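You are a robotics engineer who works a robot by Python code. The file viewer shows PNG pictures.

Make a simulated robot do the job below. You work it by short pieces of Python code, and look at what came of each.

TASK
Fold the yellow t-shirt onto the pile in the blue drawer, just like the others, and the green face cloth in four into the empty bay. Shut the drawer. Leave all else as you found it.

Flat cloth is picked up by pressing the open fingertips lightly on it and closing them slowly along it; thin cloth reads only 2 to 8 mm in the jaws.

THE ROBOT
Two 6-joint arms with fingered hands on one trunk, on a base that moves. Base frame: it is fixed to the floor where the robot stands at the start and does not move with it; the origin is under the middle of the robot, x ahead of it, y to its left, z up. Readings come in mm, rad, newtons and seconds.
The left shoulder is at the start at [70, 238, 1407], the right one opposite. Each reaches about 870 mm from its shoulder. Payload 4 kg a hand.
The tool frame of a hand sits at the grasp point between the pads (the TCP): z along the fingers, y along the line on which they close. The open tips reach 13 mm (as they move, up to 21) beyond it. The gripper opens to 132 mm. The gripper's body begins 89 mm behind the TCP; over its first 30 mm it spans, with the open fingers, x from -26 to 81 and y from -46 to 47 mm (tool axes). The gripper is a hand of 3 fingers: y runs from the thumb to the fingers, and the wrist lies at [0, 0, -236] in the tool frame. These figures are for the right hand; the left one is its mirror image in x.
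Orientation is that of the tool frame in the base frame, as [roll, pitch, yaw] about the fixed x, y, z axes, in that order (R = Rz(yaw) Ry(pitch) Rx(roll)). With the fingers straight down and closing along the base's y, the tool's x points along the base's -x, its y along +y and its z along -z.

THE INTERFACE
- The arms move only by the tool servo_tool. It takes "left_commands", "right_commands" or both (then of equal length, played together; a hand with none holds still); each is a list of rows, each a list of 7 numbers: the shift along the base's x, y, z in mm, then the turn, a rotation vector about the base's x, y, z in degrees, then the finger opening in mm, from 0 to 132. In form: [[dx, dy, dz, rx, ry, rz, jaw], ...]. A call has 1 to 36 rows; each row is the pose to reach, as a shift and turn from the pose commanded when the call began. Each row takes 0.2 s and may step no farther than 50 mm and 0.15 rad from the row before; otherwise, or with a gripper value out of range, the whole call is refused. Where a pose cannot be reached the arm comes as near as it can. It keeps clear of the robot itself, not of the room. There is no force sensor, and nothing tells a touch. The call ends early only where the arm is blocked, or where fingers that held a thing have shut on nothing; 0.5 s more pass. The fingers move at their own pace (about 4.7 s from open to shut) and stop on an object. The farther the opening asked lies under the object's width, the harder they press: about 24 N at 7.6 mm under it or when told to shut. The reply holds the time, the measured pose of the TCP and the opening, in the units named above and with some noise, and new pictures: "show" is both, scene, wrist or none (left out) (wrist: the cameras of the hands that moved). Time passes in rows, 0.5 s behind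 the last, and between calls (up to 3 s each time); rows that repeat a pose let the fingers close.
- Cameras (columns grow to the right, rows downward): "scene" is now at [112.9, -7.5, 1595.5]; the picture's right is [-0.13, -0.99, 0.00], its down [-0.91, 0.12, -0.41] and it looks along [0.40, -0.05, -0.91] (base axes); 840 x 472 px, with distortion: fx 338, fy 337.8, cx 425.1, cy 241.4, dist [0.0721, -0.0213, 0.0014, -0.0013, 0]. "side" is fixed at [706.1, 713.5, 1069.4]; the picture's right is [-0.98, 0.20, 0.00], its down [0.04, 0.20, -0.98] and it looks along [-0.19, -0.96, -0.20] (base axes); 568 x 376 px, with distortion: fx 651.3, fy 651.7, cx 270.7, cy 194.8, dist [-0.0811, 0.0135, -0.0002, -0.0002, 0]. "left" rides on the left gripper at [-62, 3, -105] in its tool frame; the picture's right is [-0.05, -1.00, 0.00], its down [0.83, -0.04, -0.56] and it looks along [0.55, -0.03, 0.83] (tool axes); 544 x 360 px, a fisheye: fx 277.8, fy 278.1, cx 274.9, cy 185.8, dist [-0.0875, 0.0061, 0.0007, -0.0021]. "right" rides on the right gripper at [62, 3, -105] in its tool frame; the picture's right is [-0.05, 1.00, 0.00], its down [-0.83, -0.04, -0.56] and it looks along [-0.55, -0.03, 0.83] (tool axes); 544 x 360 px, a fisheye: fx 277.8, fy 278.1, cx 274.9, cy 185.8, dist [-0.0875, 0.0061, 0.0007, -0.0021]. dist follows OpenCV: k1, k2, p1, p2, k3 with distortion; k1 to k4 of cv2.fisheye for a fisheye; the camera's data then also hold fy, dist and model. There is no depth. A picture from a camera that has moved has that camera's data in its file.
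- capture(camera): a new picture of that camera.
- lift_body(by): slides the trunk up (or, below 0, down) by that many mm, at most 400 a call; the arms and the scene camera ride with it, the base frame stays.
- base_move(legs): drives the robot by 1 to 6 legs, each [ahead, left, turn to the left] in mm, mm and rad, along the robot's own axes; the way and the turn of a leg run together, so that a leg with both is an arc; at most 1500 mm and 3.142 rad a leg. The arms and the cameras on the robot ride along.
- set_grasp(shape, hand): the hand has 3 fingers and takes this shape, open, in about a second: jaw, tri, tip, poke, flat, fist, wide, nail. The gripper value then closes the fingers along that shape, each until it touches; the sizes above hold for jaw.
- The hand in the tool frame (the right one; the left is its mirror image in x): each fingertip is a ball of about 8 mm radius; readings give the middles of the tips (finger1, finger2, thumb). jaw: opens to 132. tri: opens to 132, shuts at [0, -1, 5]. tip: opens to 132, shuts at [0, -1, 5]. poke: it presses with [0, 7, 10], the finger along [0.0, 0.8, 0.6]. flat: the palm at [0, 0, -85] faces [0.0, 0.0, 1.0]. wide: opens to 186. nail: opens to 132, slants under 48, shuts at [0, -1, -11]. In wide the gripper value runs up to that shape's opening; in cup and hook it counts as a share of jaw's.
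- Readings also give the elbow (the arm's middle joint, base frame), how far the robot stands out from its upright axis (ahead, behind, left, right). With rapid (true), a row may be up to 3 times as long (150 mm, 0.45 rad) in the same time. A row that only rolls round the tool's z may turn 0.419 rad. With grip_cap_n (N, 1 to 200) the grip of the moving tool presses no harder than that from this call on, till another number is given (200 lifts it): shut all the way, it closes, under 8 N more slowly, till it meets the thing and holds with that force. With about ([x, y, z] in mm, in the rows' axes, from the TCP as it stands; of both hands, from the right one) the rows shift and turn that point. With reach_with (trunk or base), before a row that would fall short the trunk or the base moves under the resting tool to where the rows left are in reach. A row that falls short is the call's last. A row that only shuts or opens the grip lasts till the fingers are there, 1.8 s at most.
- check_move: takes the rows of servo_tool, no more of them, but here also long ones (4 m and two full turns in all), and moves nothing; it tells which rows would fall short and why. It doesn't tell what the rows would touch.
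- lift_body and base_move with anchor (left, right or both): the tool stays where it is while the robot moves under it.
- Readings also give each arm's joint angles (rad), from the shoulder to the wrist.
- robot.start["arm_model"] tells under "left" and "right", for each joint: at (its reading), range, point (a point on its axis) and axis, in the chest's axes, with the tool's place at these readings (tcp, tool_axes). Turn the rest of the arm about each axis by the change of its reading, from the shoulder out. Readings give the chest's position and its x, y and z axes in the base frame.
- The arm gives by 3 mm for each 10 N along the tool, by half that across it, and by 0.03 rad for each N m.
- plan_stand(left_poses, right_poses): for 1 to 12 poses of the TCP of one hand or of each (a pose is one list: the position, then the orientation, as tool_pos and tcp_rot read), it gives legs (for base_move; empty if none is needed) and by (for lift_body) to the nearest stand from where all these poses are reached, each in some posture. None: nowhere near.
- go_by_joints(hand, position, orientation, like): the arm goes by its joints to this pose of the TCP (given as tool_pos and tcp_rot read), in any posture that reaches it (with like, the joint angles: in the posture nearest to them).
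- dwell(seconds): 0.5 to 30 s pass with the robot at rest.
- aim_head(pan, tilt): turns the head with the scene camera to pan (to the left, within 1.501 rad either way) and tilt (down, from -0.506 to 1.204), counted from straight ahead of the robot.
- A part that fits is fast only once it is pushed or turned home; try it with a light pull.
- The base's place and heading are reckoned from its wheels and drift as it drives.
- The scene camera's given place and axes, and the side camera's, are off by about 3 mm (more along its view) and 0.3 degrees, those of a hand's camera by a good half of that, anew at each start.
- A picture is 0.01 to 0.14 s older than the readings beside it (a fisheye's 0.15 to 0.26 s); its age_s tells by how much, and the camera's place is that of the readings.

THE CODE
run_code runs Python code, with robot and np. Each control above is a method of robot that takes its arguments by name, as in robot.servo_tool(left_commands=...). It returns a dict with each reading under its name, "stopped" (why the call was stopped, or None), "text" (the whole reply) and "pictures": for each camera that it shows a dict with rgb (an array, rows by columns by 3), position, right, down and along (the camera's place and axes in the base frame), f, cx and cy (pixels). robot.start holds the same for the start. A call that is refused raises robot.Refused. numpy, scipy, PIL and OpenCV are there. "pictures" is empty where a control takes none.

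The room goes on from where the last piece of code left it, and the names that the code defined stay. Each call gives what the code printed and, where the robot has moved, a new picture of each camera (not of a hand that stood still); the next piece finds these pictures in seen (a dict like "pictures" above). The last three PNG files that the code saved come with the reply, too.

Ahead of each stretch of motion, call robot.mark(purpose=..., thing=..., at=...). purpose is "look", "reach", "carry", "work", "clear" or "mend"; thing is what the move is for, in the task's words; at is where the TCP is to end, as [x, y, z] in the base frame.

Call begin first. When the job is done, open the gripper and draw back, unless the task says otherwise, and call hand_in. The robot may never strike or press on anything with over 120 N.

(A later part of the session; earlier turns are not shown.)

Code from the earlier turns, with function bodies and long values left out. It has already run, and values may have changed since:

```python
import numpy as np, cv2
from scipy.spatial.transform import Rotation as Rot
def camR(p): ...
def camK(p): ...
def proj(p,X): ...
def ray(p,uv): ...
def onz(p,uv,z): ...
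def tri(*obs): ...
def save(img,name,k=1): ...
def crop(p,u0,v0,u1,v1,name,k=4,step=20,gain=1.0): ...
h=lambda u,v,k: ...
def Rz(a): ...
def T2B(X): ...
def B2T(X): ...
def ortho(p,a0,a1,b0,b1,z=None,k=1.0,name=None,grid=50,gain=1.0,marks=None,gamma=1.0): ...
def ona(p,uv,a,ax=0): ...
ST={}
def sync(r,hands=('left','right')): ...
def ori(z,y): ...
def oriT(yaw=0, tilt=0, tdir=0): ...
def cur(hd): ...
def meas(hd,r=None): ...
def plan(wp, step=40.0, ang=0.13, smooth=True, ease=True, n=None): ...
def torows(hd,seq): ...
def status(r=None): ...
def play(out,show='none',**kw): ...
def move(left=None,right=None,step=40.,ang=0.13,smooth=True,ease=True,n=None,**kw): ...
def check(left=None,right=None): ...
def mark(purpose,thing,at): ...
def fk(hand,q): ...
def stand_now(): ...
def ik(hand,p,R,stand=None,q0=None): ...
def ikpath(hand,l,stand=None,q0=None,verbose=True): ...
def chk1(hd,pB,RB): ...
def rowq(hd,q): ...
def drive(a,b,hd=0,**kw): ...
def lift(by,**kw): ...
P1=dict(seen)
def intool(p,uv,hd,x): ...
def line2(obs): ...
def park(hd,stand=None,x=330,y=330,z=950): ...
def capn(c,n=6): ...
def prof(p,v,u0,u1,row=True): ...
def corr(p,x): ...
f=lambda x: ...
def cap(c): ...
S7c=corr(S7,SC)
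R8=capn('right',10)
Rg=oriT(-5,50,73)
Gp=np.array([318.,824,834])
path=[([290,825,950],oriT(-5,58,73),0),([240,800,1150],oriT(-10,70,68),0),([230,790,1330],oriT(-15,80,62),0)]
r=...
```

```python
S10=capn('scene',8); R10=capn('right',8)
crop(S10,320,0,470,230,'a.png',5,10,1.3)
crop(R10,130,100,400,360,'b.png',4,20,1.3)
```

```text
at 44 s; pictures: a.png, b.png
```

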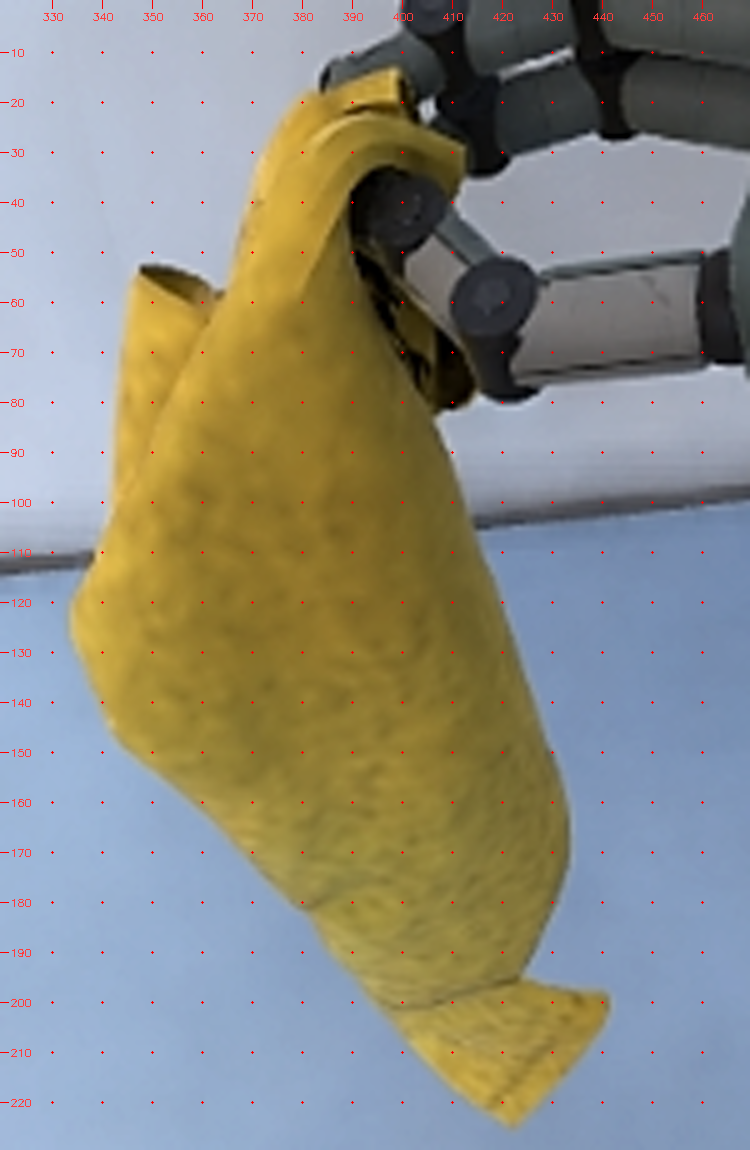

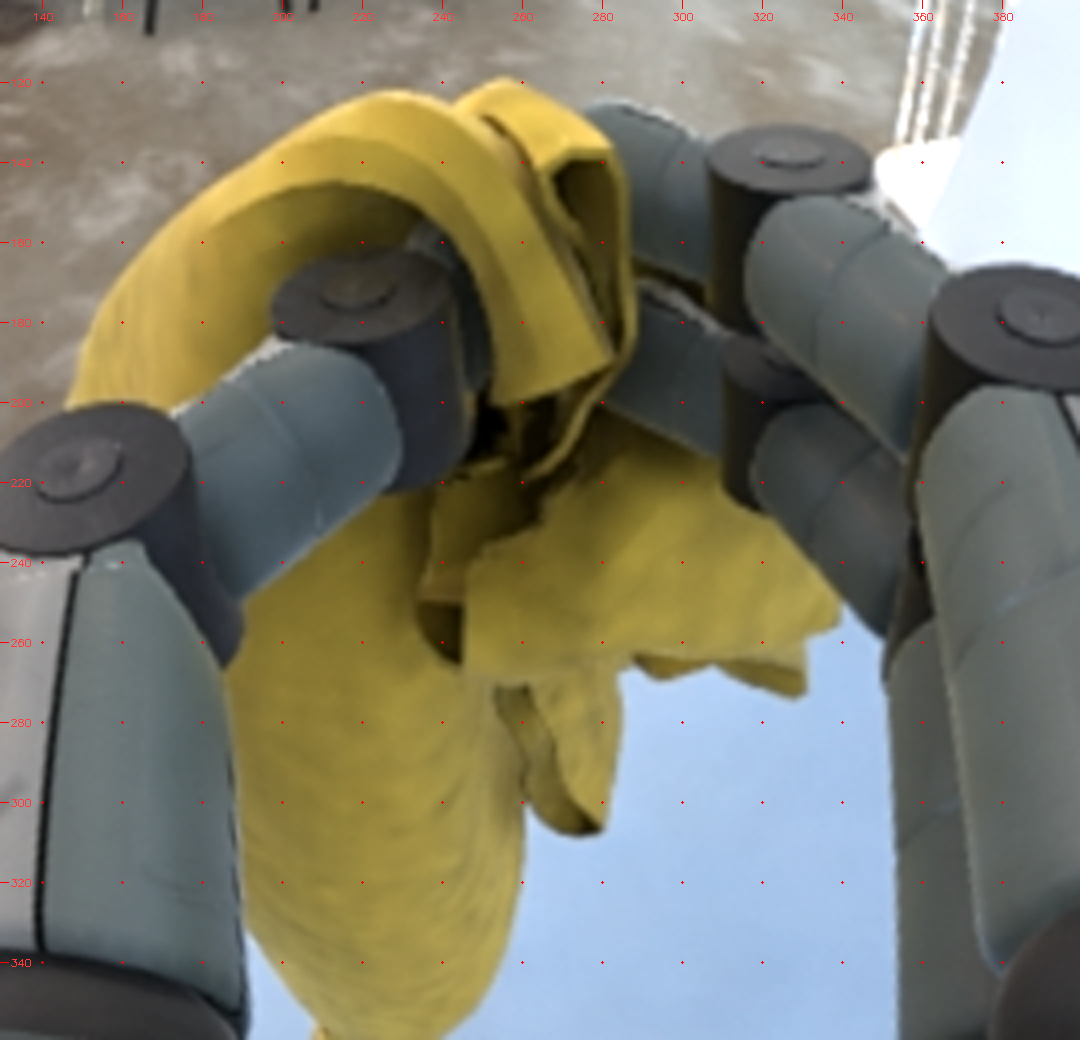

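```python
RL=ori([0.15,-1,-0.1],[0,0,1])
path=[([110,1010,1080],RL,60)]
_=ikpath('left',path)
r=check(left=path)
if 'every' in r['text']:
    mark('reach','yellow t-shirt',path[-1][0])
    r=move(left=path); status()
    L11=capn('left',8); S11=capn('scene',6); R11=capn('right',4)
    save(np.rot90(np.clip(L11['rgb']*1.25,0,255),-1),'a.png',2.5)
```

```text
l [ 110 1010 1080] q [-0.29  0.72  1.77  2.2  -1.28 -1.68] err 0.0 elbow [-234. 1266. 1167.] wrist [  75. 1243. 1103.]
left hand would fall short: row 1 (row 1: the arm can't take that pose from this posture; short by 176.0 mm and 1.501 rad; another posture of the arm reaches the last pose; with reach_with the robot looks for a place from which the rows are in reach)
left fingertips at the last pose, as now bent (base frame): [[305.0, 648.0, 1119.0], [325.0, 662.0, 1119.0], [310.0, 662.0, 1042.0]]
at 44 s; pictures: scene, side
```

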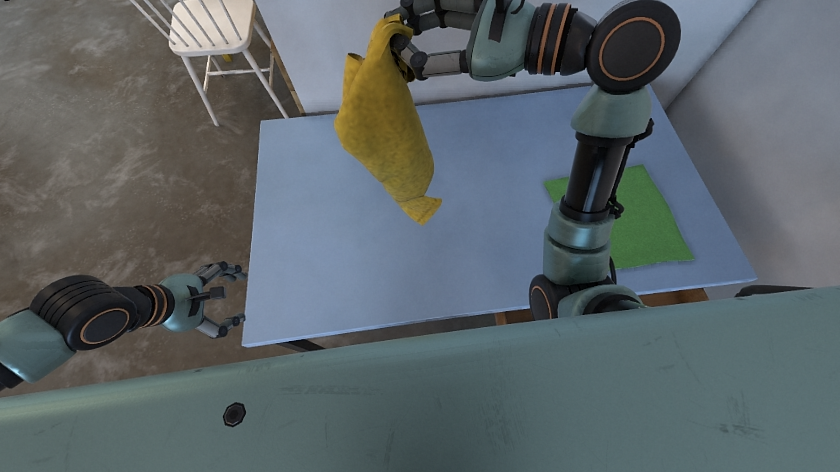

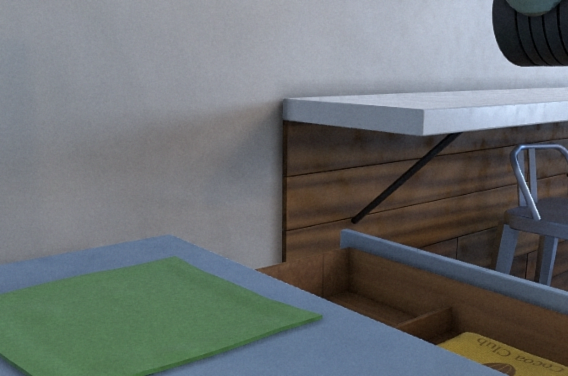

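```python
def dense(wp,stand=None,every=1):
    out=plan(wp)
    for hd,s in out.items(): ikpath(hd,s[::every]+s[-1:],stand)
RL=ori([0.25,-1,0.05],[1,0,0])
path=[([190,1040,1170],RL,60)]
dense({'left':path},every=2)
r=check(left=path)
if 'every' in r['text']:
    mark('reach','yellow t-shirt',path[-1][0])
    r=move(left=path); status()
    L11=capn('left',8); S11=capn('scene',6); R11=capn('right',4)
    save(np.clip(L11['rgb']*1.25,0,255),'a.png',2.5)
```

```text
l [  73. 1142.  960.] q [-0.72  1.32  2.19  1.03 -0.71  0.62] err 0.0 elbow [-225. 1366. 1328.] wrist [   6. 1213. 1175.]
l [  95. 1122. 1000.] q [-0.75  1.57  2.1   1.74 -0.44  0.22] err 4.8 elbow [-173. 1376. 1387.] wrist [  37. 1243. 1190.]
l [ 117. 1103. 1040.] q [-0.7   1.57  2.01  2.4  -0.53 -0.3 ] err 0.4 elbow [-172. 1376. 1388.] wrist [  56. 1269. 1196.]
l [ 140. 1084. 1080.] q [-0.4   1.19  1.9   2.24 -0.91 -0.12] err 0.0 elbow [-214. 1354. 1286.] wrist [  80. 1284. 1191.]
l [ 162. 1064. 1120.] q [-0.24  0.99  1.8   2.29 -1.11 -0.07] err 0.0 elbow [-207. 1323. 1228.] wrist [ 104. 1286. 1179.]
l [ 184. 1045. 1160.] q [-0.11  0.81  1.72  2.36 -1.21 -0.  ] err 0.0 elbow [-189. 1288. 1184.] wrist [ 127. 1274. 1163.]
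l [ 190. 1040. 1170.] q [-0.08  0.77  1.7   2.38 -1.23  0.01] err 0.0 elbow [-184. 1278. 1175.] wrist [ 133. 1269. 1159.]
left hand would fall short: row 1 (row 1: the arm can't take that pose from this posture; short by 246.0 mm and 1.239 rad; another posture of the arm reaches the last pose; with reach_with the robot looks for a place from which the rows are in reach)
left fingertips at the last pose, as now bent (base frame): [[399.0, 746.0, 1183.0], [400.0, 745.0, 1159.0], [341.0, 696.0, 1172.0]]
at 44 s; pictures: scene, side
```

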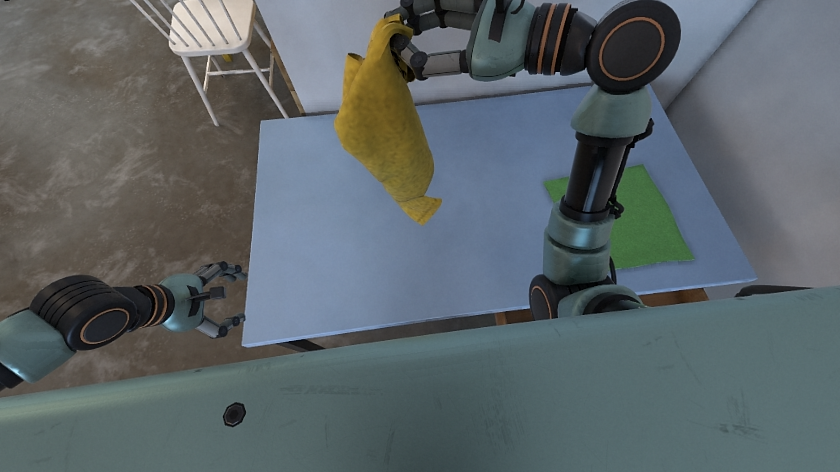

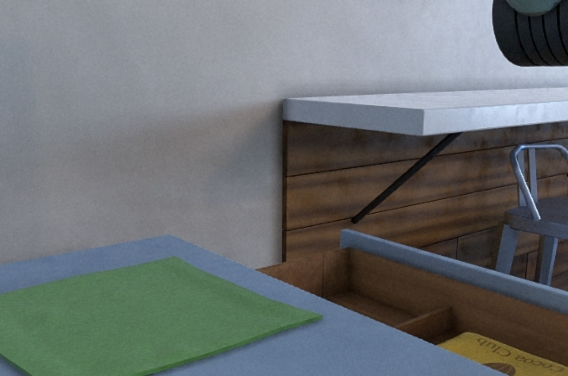

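```python
lib6=r'''
def fkT(hand,q,stand=None):
    a,b,hd,z=stand or stand_now(); Q=Rz(np.radians(hd)); p,R,_=fk(hand,q); return Q@p+[a,b,z],Q@R
def jpath(hand,p,R,j,n=4,q0=None,start=None,verbose=True):
    qa=np.array(ST['r'][hand+'_joint angles'],float) if start is None else start
    qb,e,pts=ik(hand,p,R,q0=qa if q0 is None else q0)
    if e>1: 
        qb2,e2,pts2=ik(hand,p,R,q0=[.2,.1,0,1.4,.5,-1.2,0])
        if e2<e: qb,e,pts=qb2,e2,pts2
    if verbose: print('jpath',hand,qb.round(2),'err',round(e,1),'elbow',pts[3].round())
    l=[(*fkT(hand,qa+(qb-qa)*i/n),j) for i in range(1,n)]+[(np.array(p,float),R,j)]
    if verbose: print([x[0].round().tolist() for x in l])
    return l
def okay(**kw):
    out=plan({k:v for k,v in kw.items() if v is not None}); N=len(next(iter(out.values())))
    idx=sorted(set(np.linspace(0,N-1,min(N,36)).round().astype(int)))
    r=robot.check_move(**{hd+'_commands':torows(hd,[s[i] for i in idx]) for hd,s in out.items()})
    t=[l for l in r['text'].split('\n') if 'fingertips' not in l]; print(len(idx),'rows:',' | '.join(t)); return 'short' not in r['text']
'''
open('/workdir/lib6.py','w').write(lib6); exec(lib6)
RL=ori([0.35,-1,0.05],[1,0,0])
path=jpath('left',[190,1030,1170],RL,60)
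if okay(left=path):
    mark('reach','yellow t-shirt',path[-1][0])
    r=move(left=path); status()
    L11=capn('left',8); S11=capn('scene',6); R11=capn('right',4)
    save(np.clip(L11['rgb']*1.25,0,255),'a.png',2.5)
```

```text
jpath left [-0.17  0.79  0.    1.8   2.41 -1.07 -0.01] err 0.0 elbow [-203. 1284. 1181.]
[[82.0, 1119.0, 963.0], [111.0, 1077.0, 1002.0], [150.0, 1040.0, 1073.0], [190.0, 1030.0, 1170.0]]
13 rows: every row is in reach
left [ 188.4 1029.  1170.9] cmd [ 190. 1030. 1170.] z [ 0.33 -0.94  0.04] y [ 0.94  0.33 -0.02] jaw 59.8 q [-0.183, 0.817, 0.0, 1.826, 2.423, -1.049, -0.017] elbow [-205. 1288. 1186.]
right [ 229.7  789.4 1330.8] cmd [ 230.  790. 1330.] z [ 0.46  0.87 -0.17] y [ 0.88 -0.42  0.22] jaw 0.0 q [0.33, -0.033, 0.0, 2.297, 1.035, -1.511, 0.88] elbow [ -64.  589. 1113.]
t 47.6 robot [-264.  816.] -0.2 chest z 1406.4 stopped None
at 48 s; pictures: scene, left, side, a.png
```

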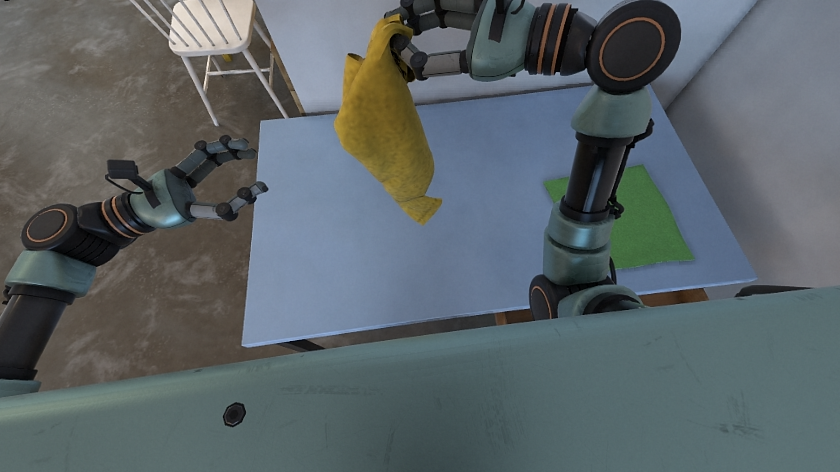

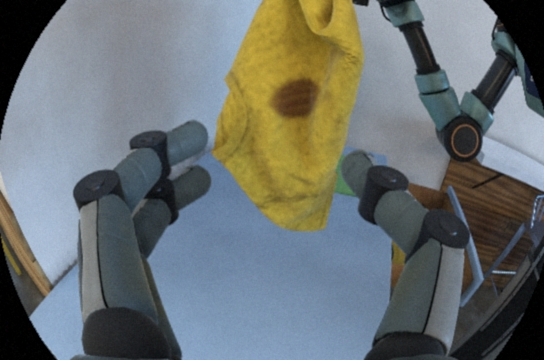

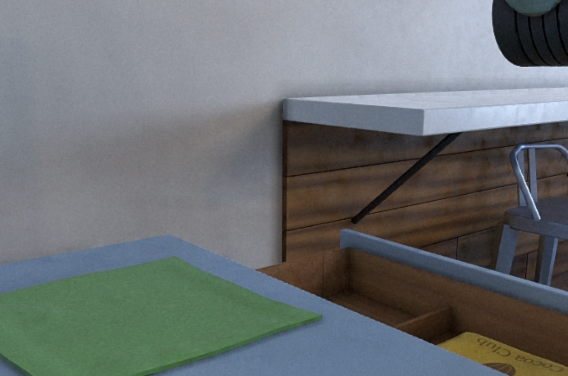

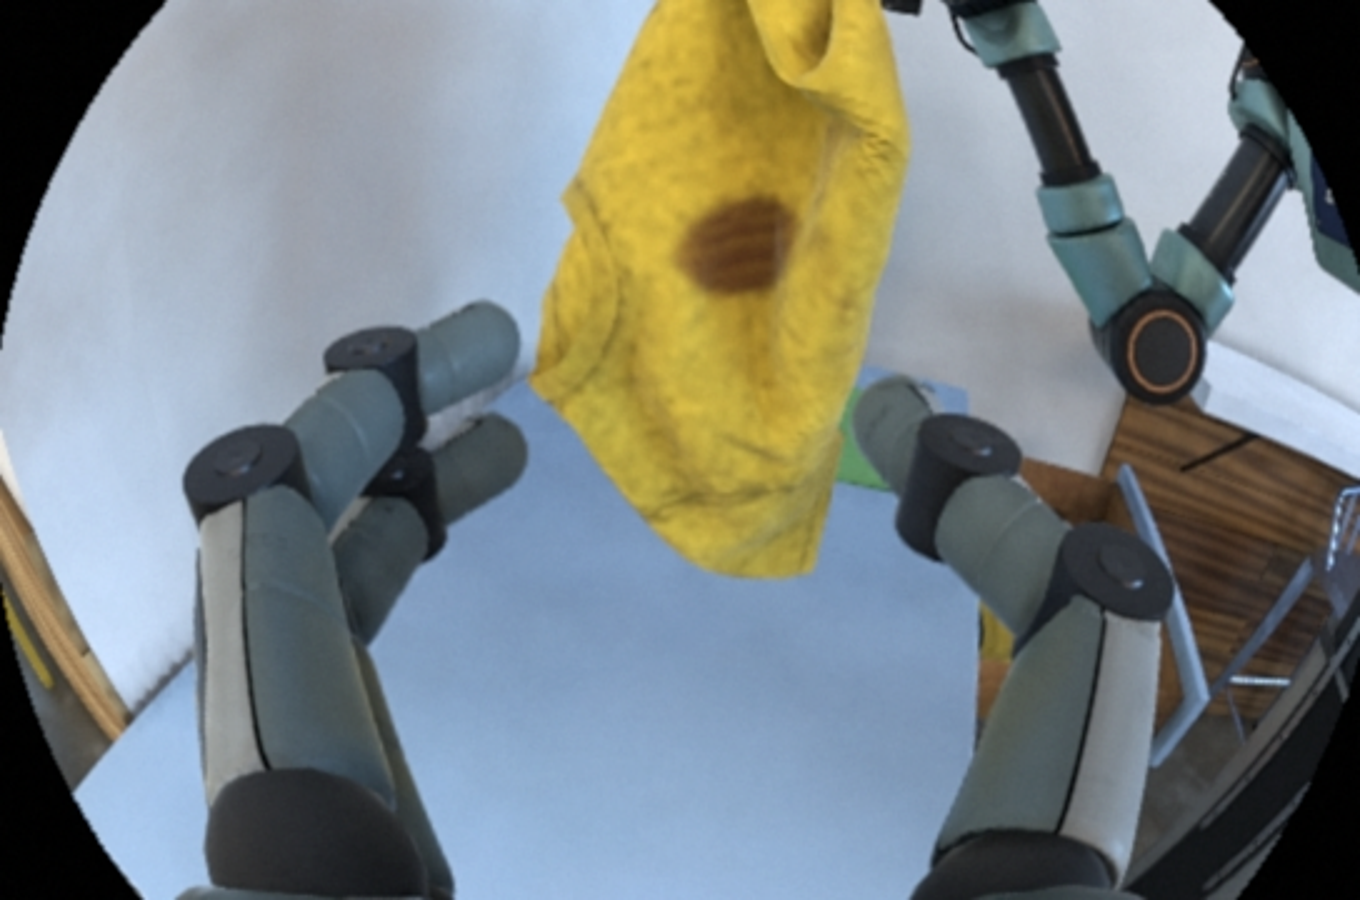

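```python
crop(L11,190,0,380,245,'a.png',5,10,1.3)
crop(S11,320,0,470,235,'b.png',5,10,1.3)
crop(R11,130,100,400,360,'c.png',4,20,1.3)
```

```text
at 48 s; pictures: a.png, b.png, c.png
```

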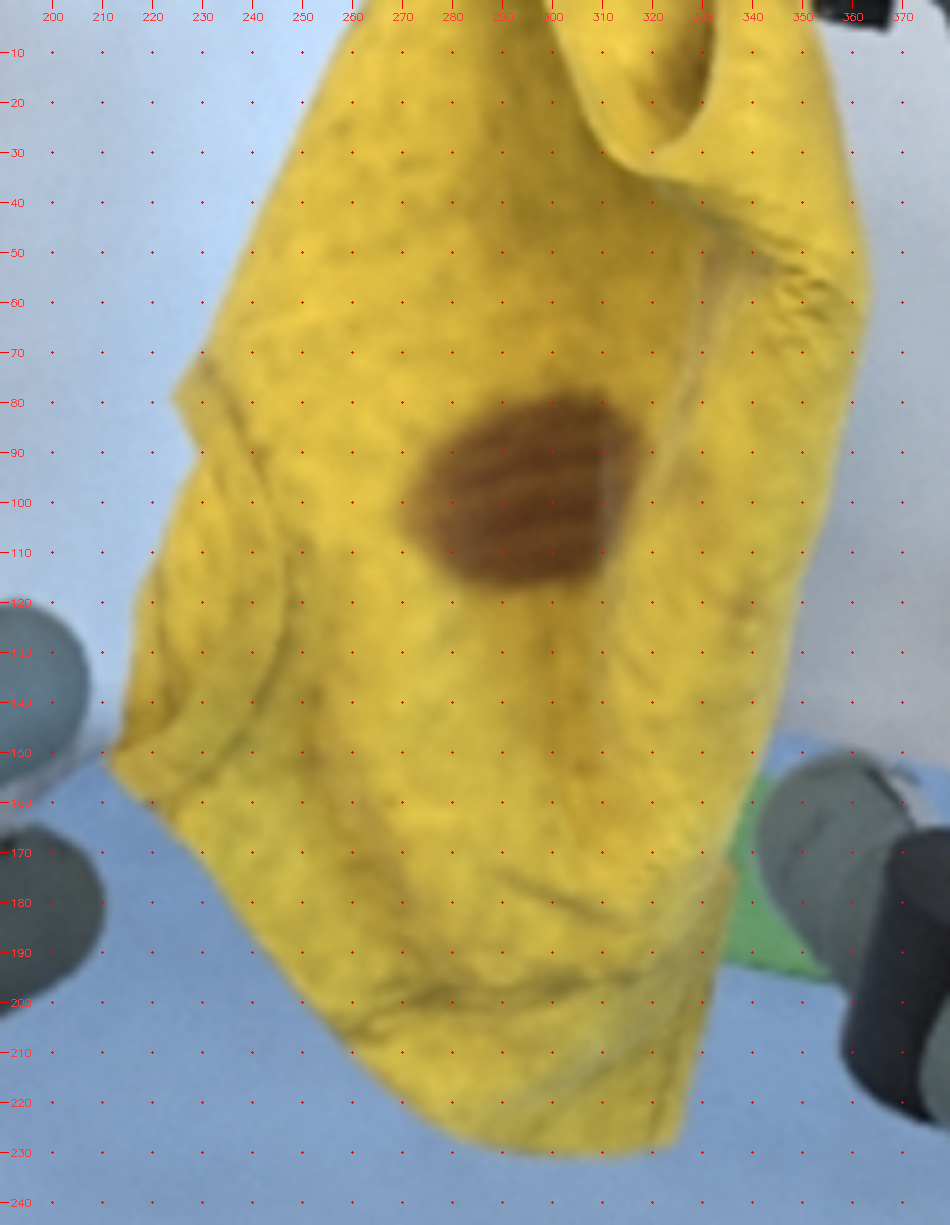

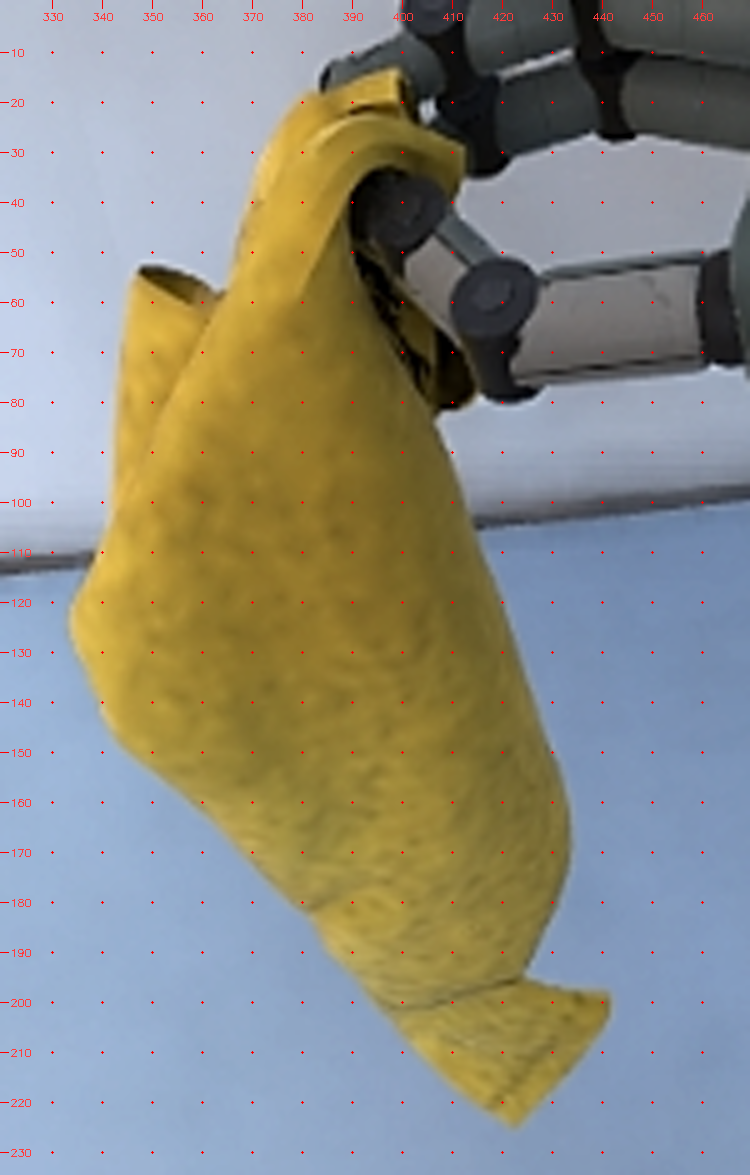

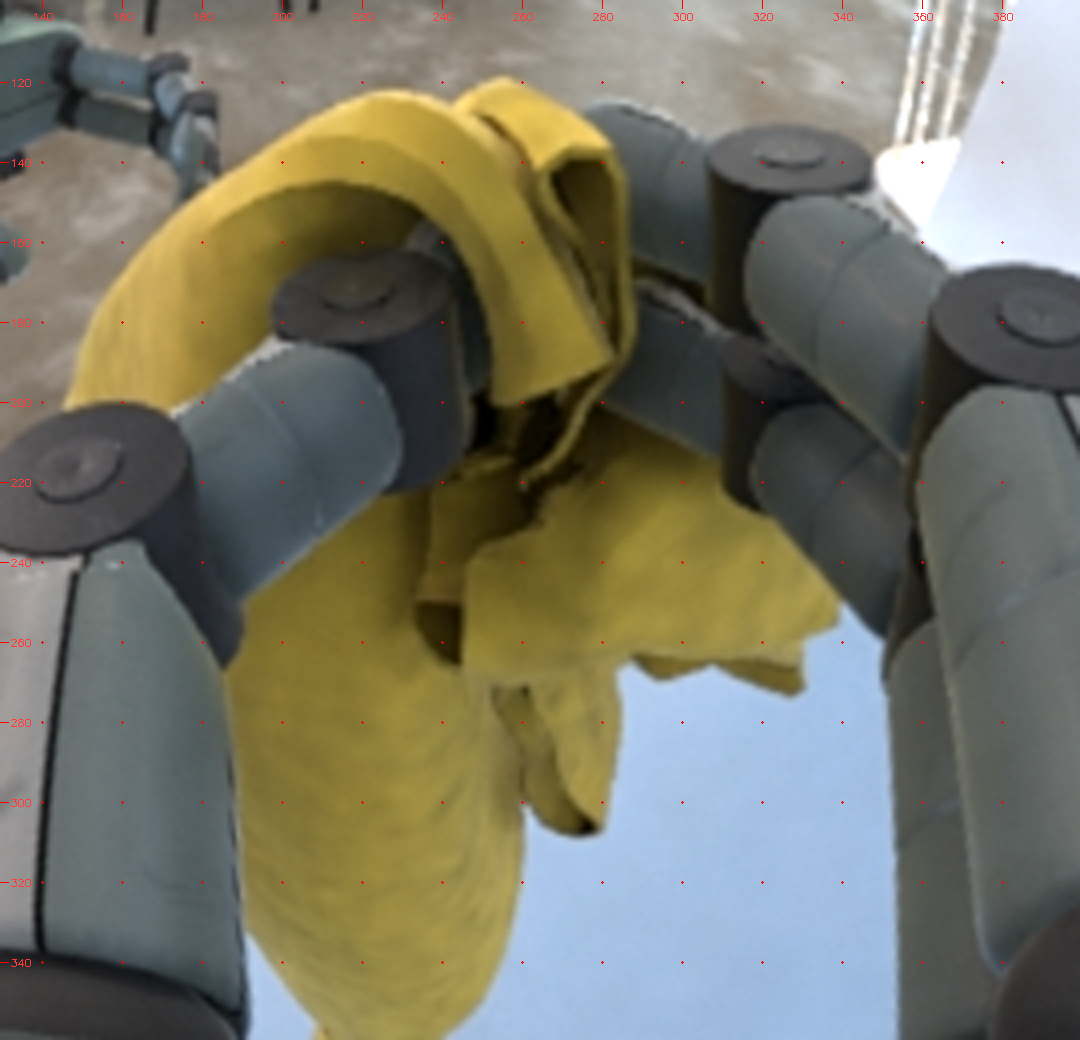

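```python
for n,o in dict(tip=((L11,(325,228)),(S11,(422,224))),tip2=((L11,(337,174)),(S11,(441,199))),seam=((L11,(259,206)),(S11,(381,181))),colL=((L11,(211,152)),(R11,(330,273))),colU=((L11,(224,79)),(R11,(338,256))),bulge=((L11,(363,56)),(S11,(334,124))),loop=((L11,(318,32)),(S11,(349,54))),loop2=((L11,(318,32)),(S11,(343,95)))).items():
    X,e=tri(*o); print(n,B2T(X).round(1),e, 'S',proj(S11,X).round(),'R',proj(R11,X).round())
```

```text
tip [173.9 777.6 948.3] [1.0, 1.0] S [[422. 224.]] R [[207. 363.]]
tip2 [ 177.6  739.6 1030.6] [4.1, 4.1] S [[441. 201.]] R [[217. 378.]]
seam [ 257.4  850.9 1010.7] [4.3, 4.3] S [[381. 179.]] R [[237. 300.]]
colL [ 369.9  813.7 1065.2] [16.8, 16.8] S [[391. 115.]] R [[322. 281.]]
colU [ 342.9  801.  1167.6] [3.0, 3.0] S [[394.  81.]] R [[336. 258.]]
bulge [ 173.7  889.4 1233.5] [17.4, 17.4] S [[337. 138.]] R [[151. 192.]]
loop [ 230.1  851.5 1266. ] [34.4, 34.4] S [[358.  84.]] R [[224. 182.]]
loop2 [ 214.3  871.4 1247.4] [13.1, 13.1] S [[346. 105.]] R [[198. 186.]]
at 48 s; pictures: none, as the robot has not moved
```

```python
crop(P1['left'],250,90,410,170,'a.png',6,10,1.8)
L1=P1['left']
for z in (60,120,200): 
    X=B2T(onz(L1,[(325,106),(277,110),(377,118)],z)); print(z,(X-[-568,576,0]).round().tolist())
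print('leg',B2T(onz(L1,[(181,14)],0)),B2T(onz(P1['right'],[(447,83)],0)))
print('chair',B2T(onz(S11,[(218,125),(290,117)],0)).round())
st=(-290,990,0,1406)
def rb(x,y,z,st=None):
    a,b,hh,_=st or stand_now(); return np.array([a,b,0])+Rz(np.radians(hh))@[x,y,z]
_=ikpath('right',[(rb(475,15,1215,st),oriT(-8,80,76)),(rb(460,-150,1010,st),oriT(-5,68,72)),(rb(440,-335,828,st),oriT(-5,52,70))],stand=st)
```

```text
60 [[242.0, 12.0, 60.0], [212.0, 190.0, 60.0], [219.0, -206.0, 60.0]]
120 [[260.0, 25.0, 120.0], [232.0, 192.0, 120.0], [238.0, -180.0, 120.0]]
200 [[284.0, 41.0, 200.0], [258.0, 194.0, 200.0], [264.0, -146.0, 200.0]]
leg [[  31.56126199 1153.96007365    0.        ]] [[  32.79525964 1172.1126824     0.        ]]
chair [[1462. 1835.    0.]
 [1479. 1424.    0.]]
r [ 185. 1005. 1215.] q [ 0.15 -0.13  2.04  1.17 -1.53  0.53] err 0.0 elbow [-145.  794. 1097.] wrist [ 129.  779. 1256.]
r [ 170.  840. 1010.] q [-0.07  0.4   1.7   1.55 -1.25 -0.04] err 0.0 elbow [-214.  627. 1110.] wrist [ 102.  632. 1099.]
r [150. 655. 828.] q [ 0.11  0.53  0.91  1.55 -1.3  -0.63] err 0.0 elbow [-163.  590. 1135.] wrist [ 86. 480. 974.]
at 48 s; pictures: a.png
```

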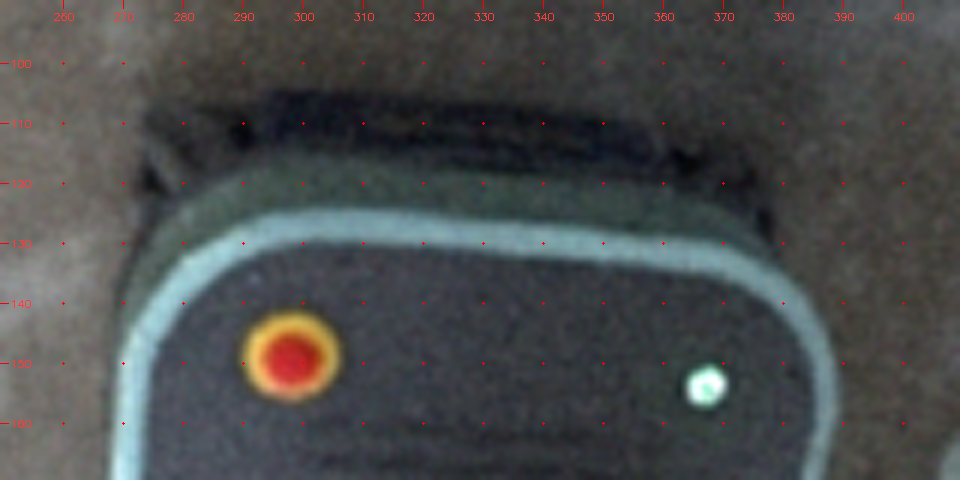

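```python
mark('carry','yellow t-shirt',[160,655,828])
r=drive(-280,990,0)
path=[(rb(478,12,1215),oriT(-8,80,74),0),(rb(470,-25,1140),oriT(-8,77,74),0),(rb(460,-160,995),oriT(-5,68,72),0),(rb(445,-335,830),oriT(-5,54,70),0)]
if okay(right=path):
    r=move(right=path,step=28); status()
    S12=capn('scene',6)
    ortho(S12,-30,660,420,1220,z=808,k=1.5,name='a.png',gain=1.15)
```

```text
left [ 171.1 1210.1 1170.5] cmd [ 171.1 1210.1 1170.5] z [ 0.33 -0.94  0.04] y [ 0.94  0.33 -0.02] jaw 59.8 q [-0.185, 0.817, 0.0, 1.826, 2.424, -1.049, -0.017] elbow [-223. 1465. 1186.]
right [ 213.4  971.  1331. ] cmd [ 213.4  971.  1331. ] z [ 0.46  0.87 -0.18] y [ 0.88 -0.42  0.22] jaw 0.0 q [0.328, -0.035, 0.0, 2.299, 1.033, -1.513, 0.88] elbow [ -80.  767. 1113.]
t 49.6 robot [-279.  988.] -0.2 chest z 1406.4 stopped None
18 rows: every row is in reach
left [ 171.6 1206.7 1171. ] cmd [ 171.1 1210.1 1170.5] z [ 0.33 -0.94  0.04] y [ 0.94  0.33 -0.02] jaw 59.8 q [-0.182, 0.815, 0.0, 1.824, 2.421, -1.051, -0.016] elbow [-223. 1465. 1185.]
right [164.9 657.9 829.3] cmd [164.7 661.1 830. ] z [ 0.28  0.76 -0.59] y [ 0.96 -0.19  0.21] jaw 0.0 q [0.131, 0.532, 0.0, 0.853, 1.593, -1.319, -0.679] elbow [-145.  594. 1137.]
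t 55.8 robot [-279.  988.] -0.2 chest z 1406.4 stopped None
at 56 s; pictures: scene, right, left, side, a.png
```

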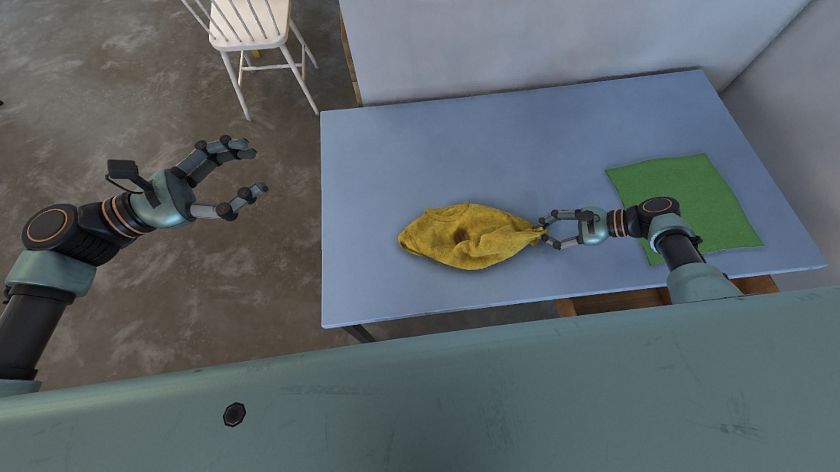

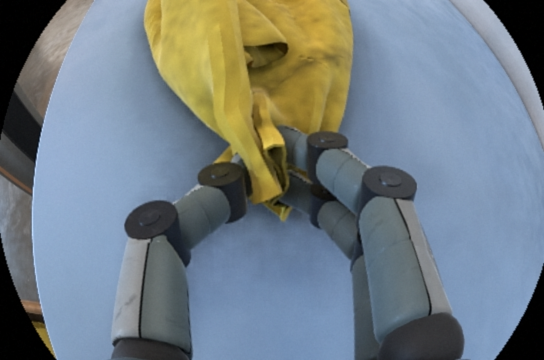

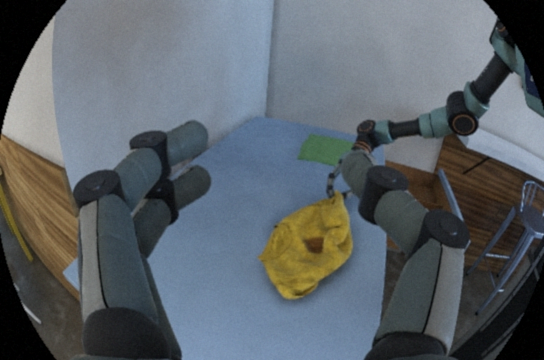

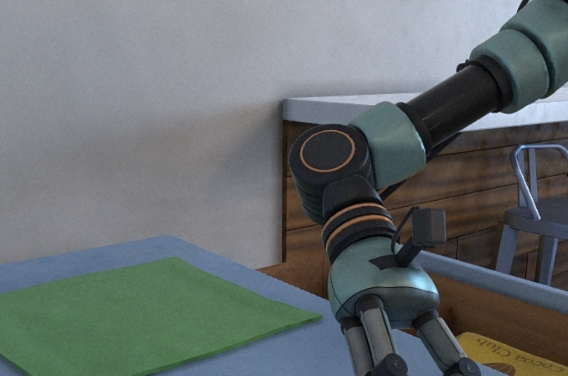

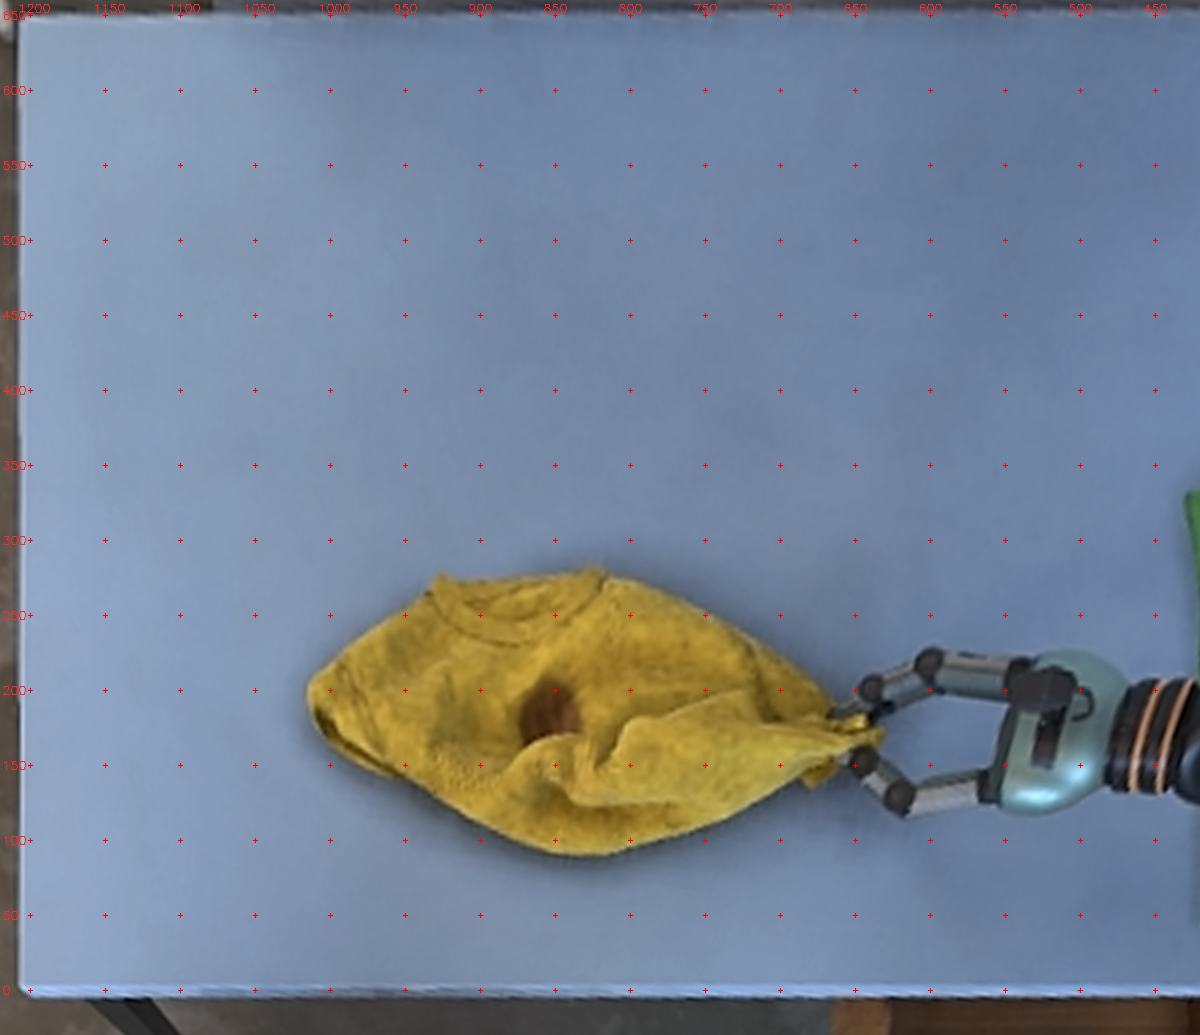

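```python
sync(ST['r'])
st=(-279,885,0,1406); dB=np.array([0,103.,0])
RgL=oriT(33,25,-57); RgR=oriT(-25,20,65)
GL=np.array([222.,972,816]); GR=np.array([232.,765,816])
_=ikpath('left',[(GL+[0,0,90],RgL),(GL,RgL)],st,q0=[.2,0,0,1.3,.4,-1.3,0]); _=ikpath('right',[(GR+[0,0,90],RgR),(GR,RgR)],st,q0=[.2,0,0,1.3,.4,-1.3,0])
p0,R0,_=cur('right')
pL=jpath('left',GL+dB+[-10,10,110],RgL,52,n=3)
pR=[(p0+[-8,-25,25],R0,52),(p0+[10,40,100],oriT(-15,35,68),52),(GR+dB+[-10,-10,110],RgR,52)]
if okay(left=pL,right=pR):
    mark('clear','yellow t-shirt',pR[1][0])
    move(right=[(None,None,34)],n=1)
    mark('reach','yellow t-shirt shoulders',GR)
    move(left=pL,right=pR,step=[25,40,40])
    r=drive(-279,885,0)
```

```text
l [222. 972. 906.] q [ 0.11 -0.2   1.63  0.16 -1.5   0.58] err 0.0 elbow [-149. 1058. 1098.] wrist [ 168. 1056. 1120.]
l [222. 972. 816.] q [ 0.13 -0.16  1.32  0.22 -1.22  0.52] err 0.0 elbow [-142. 1073. 1096.] wrist [ 168. 1056. 1030.]
r [232. 765. 906.] q [ 0.2  -0.12  1.54  0.19 -1.59  0.47] err 0.0 elbow [-118.  687. 1101.] wrist [ 198.  692. 1128.]
r [232. 765. 816.] q [ 0.22 -0.1   1.24  0.22 -1.31  0.41] err 0.0 elbow [-112.  679. 1102.] wrist [ 198.  692. 1038.]
jpath left [ 0.08 -0.2   0.    1.72  0.16 -1.56  0.59] err 0.0 elbow [-156. 1166. 1097.]
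[[176.0, 1144.0, 1053.0], [198.0, 1105.0, 960.0], [212.0, 1085.0, 926.0]]
12 rows: left hand would fall short: row 12 (row 12: the arm would meet the robot's body; short by 2.0 mm and 0.052 rad; no clear posture reaches the last pose from here; it does with the base -100.0 mm ahead and 0.0 to the left; it does with the tool turned by [-0.209, 0.122, -0.105] rad about the base axes; with reach_with the robot looks for a place from which the rows are in reach)
at 56 s; pictures: scene, side
```

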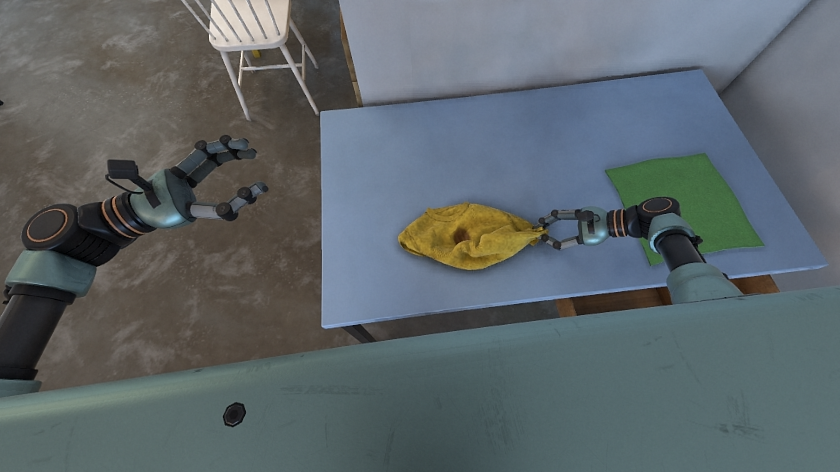

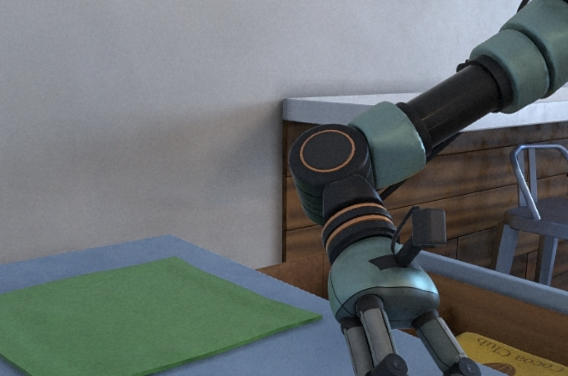

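```python
dB=np.array([0,118.,0])
RgL=oriT(30,26,-60); RgR=oriT(-25,24,65)
pL=jpath('left',GL+dB+[-10,15,110],RgL,52,n=3)
pR=[(p0+[-8,-25,25],R0,52),(p0+[10,40,100],oriT(-15,37,68),52),(GR+dB+[-10,-15,110],RgR,52)]
if okay(left=pL,right=pR):
    mark('clear','yellow t-shirt',pR[1][0])
    move(right=[(None,None,34)],n=1)
    mark('reach','yellow t-shirt shoulders',GR)
    move(left=pL,right=pR,step=[25,40,40])
    r=drive(-279,870,0)
```

```text
jpath left [ 0.09 -0.12  0.    1.72  0.27 -1.58  0.56] err 0.0 elbow [-153. 1194. 1093.]
[[174.0, 1150.0, 1059.0], [196.0, 1118.0, 967.0], [212.0, 1105.0, 926.0]]
12 rows: every row is in reach
left [212.2 988.3 925.6] cmd [212.2 988.3 925.6] z [ 0.22 -0.38 -0.9 ] y [ 0.86  0.5  -0.  ] jaw 51.6 q [0.084, -0.119, 0.0, 1.731, 0.272, -1.581, 0.553] elbow [-155. 1074. 1092.]
right [223.2 749.8 925.9] cmd [223.2 749.8 925.9] z [ 0.17  0.37 -0.91] y [ 0.91 -0.42  0.  ] jaw 52.2 q [0.148, -0.077, 0.0, 1.67, 0.298, -1.627, 0.49] elbow [-133.  662. 1095.]
t 62.6 robot [-283.  873.] 0.5 chest z 1406.4 stopped None
at 63 s; pictures: scene, right, left, side
```

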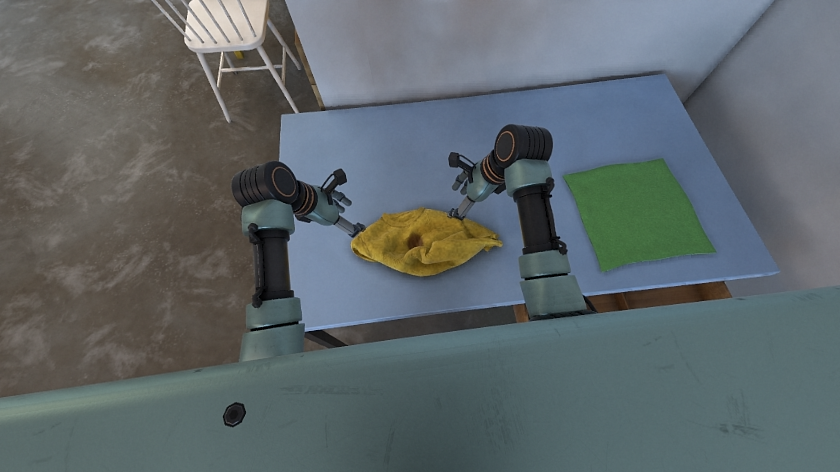

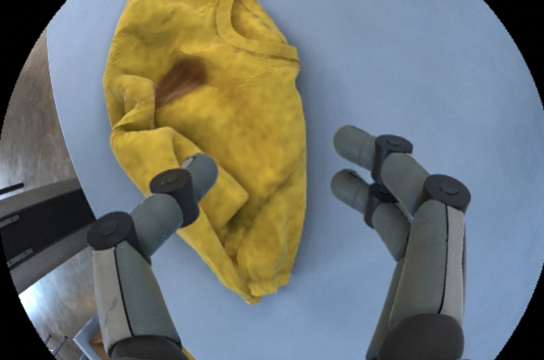

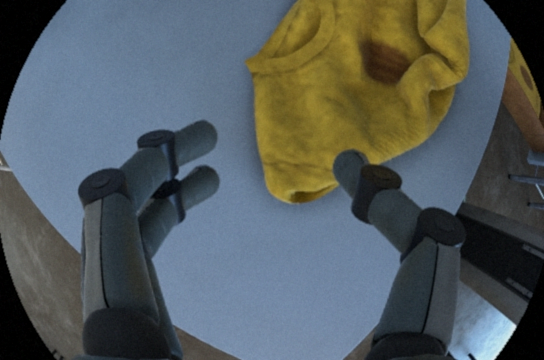

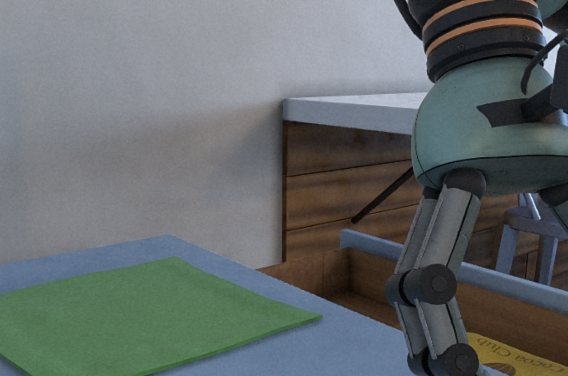

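```python
MT={}
for hd in ('left','right'):
    p=robot.start['pictures'][hd]; pos=np.array(robot.start[hd+'_tool_pos']); R=Rot.from_euler('xyz',robot.start[hd+'_tcp_rot']).as_matrix()
    MT[hd]=(R.T@(p['position']-pos),camR(p)@R); print(MT[hd][0].round(1))
def resync():
    for hd in ('left','right'):
        p=capn(hd,3); R=Rot.from_matrix(camR(p).T@MT[hd][1]).as_matrix(); pos=p['position']-R@MT[hd][0]
        print('resync',hd,(pos-ST[hd][0]).round(1),round(np.degrees(Rot.from_matrix(R@ST[hd][1].T).magnitude()),2)); ST[hd][0]=pos; ST[hd][1]=R
resync()
def look(n=6): return capn('scene',n),capn('left',n),capn('right',n)
S13,L13,R13=look()
a=ortho(L13,100,330,820,1060,z=812,k=3,gain=1.5,grid=20); b=ortho(R13,100,330,620,900,z=812,k=3,gain=1.2,grid=20)
save(np.hstack([a,b]),'a.png')
ortho(S13,50,330,620,1060,z=812,k=3,gain=1.2,grid=20,name='b.png')
crop(L13,230,0,480,220,'c.png',4,20,1.5)
```

```text
[ -61.9    2.2 -104.3]
[  62.2    3.1 -105.4]
resync left [ 0.3  0.4 -0.3] 0.07
resync right [-0.5 -0.4 -0.1] 0.12
at 63 s; pictures: a.png, b.png, c.png
```

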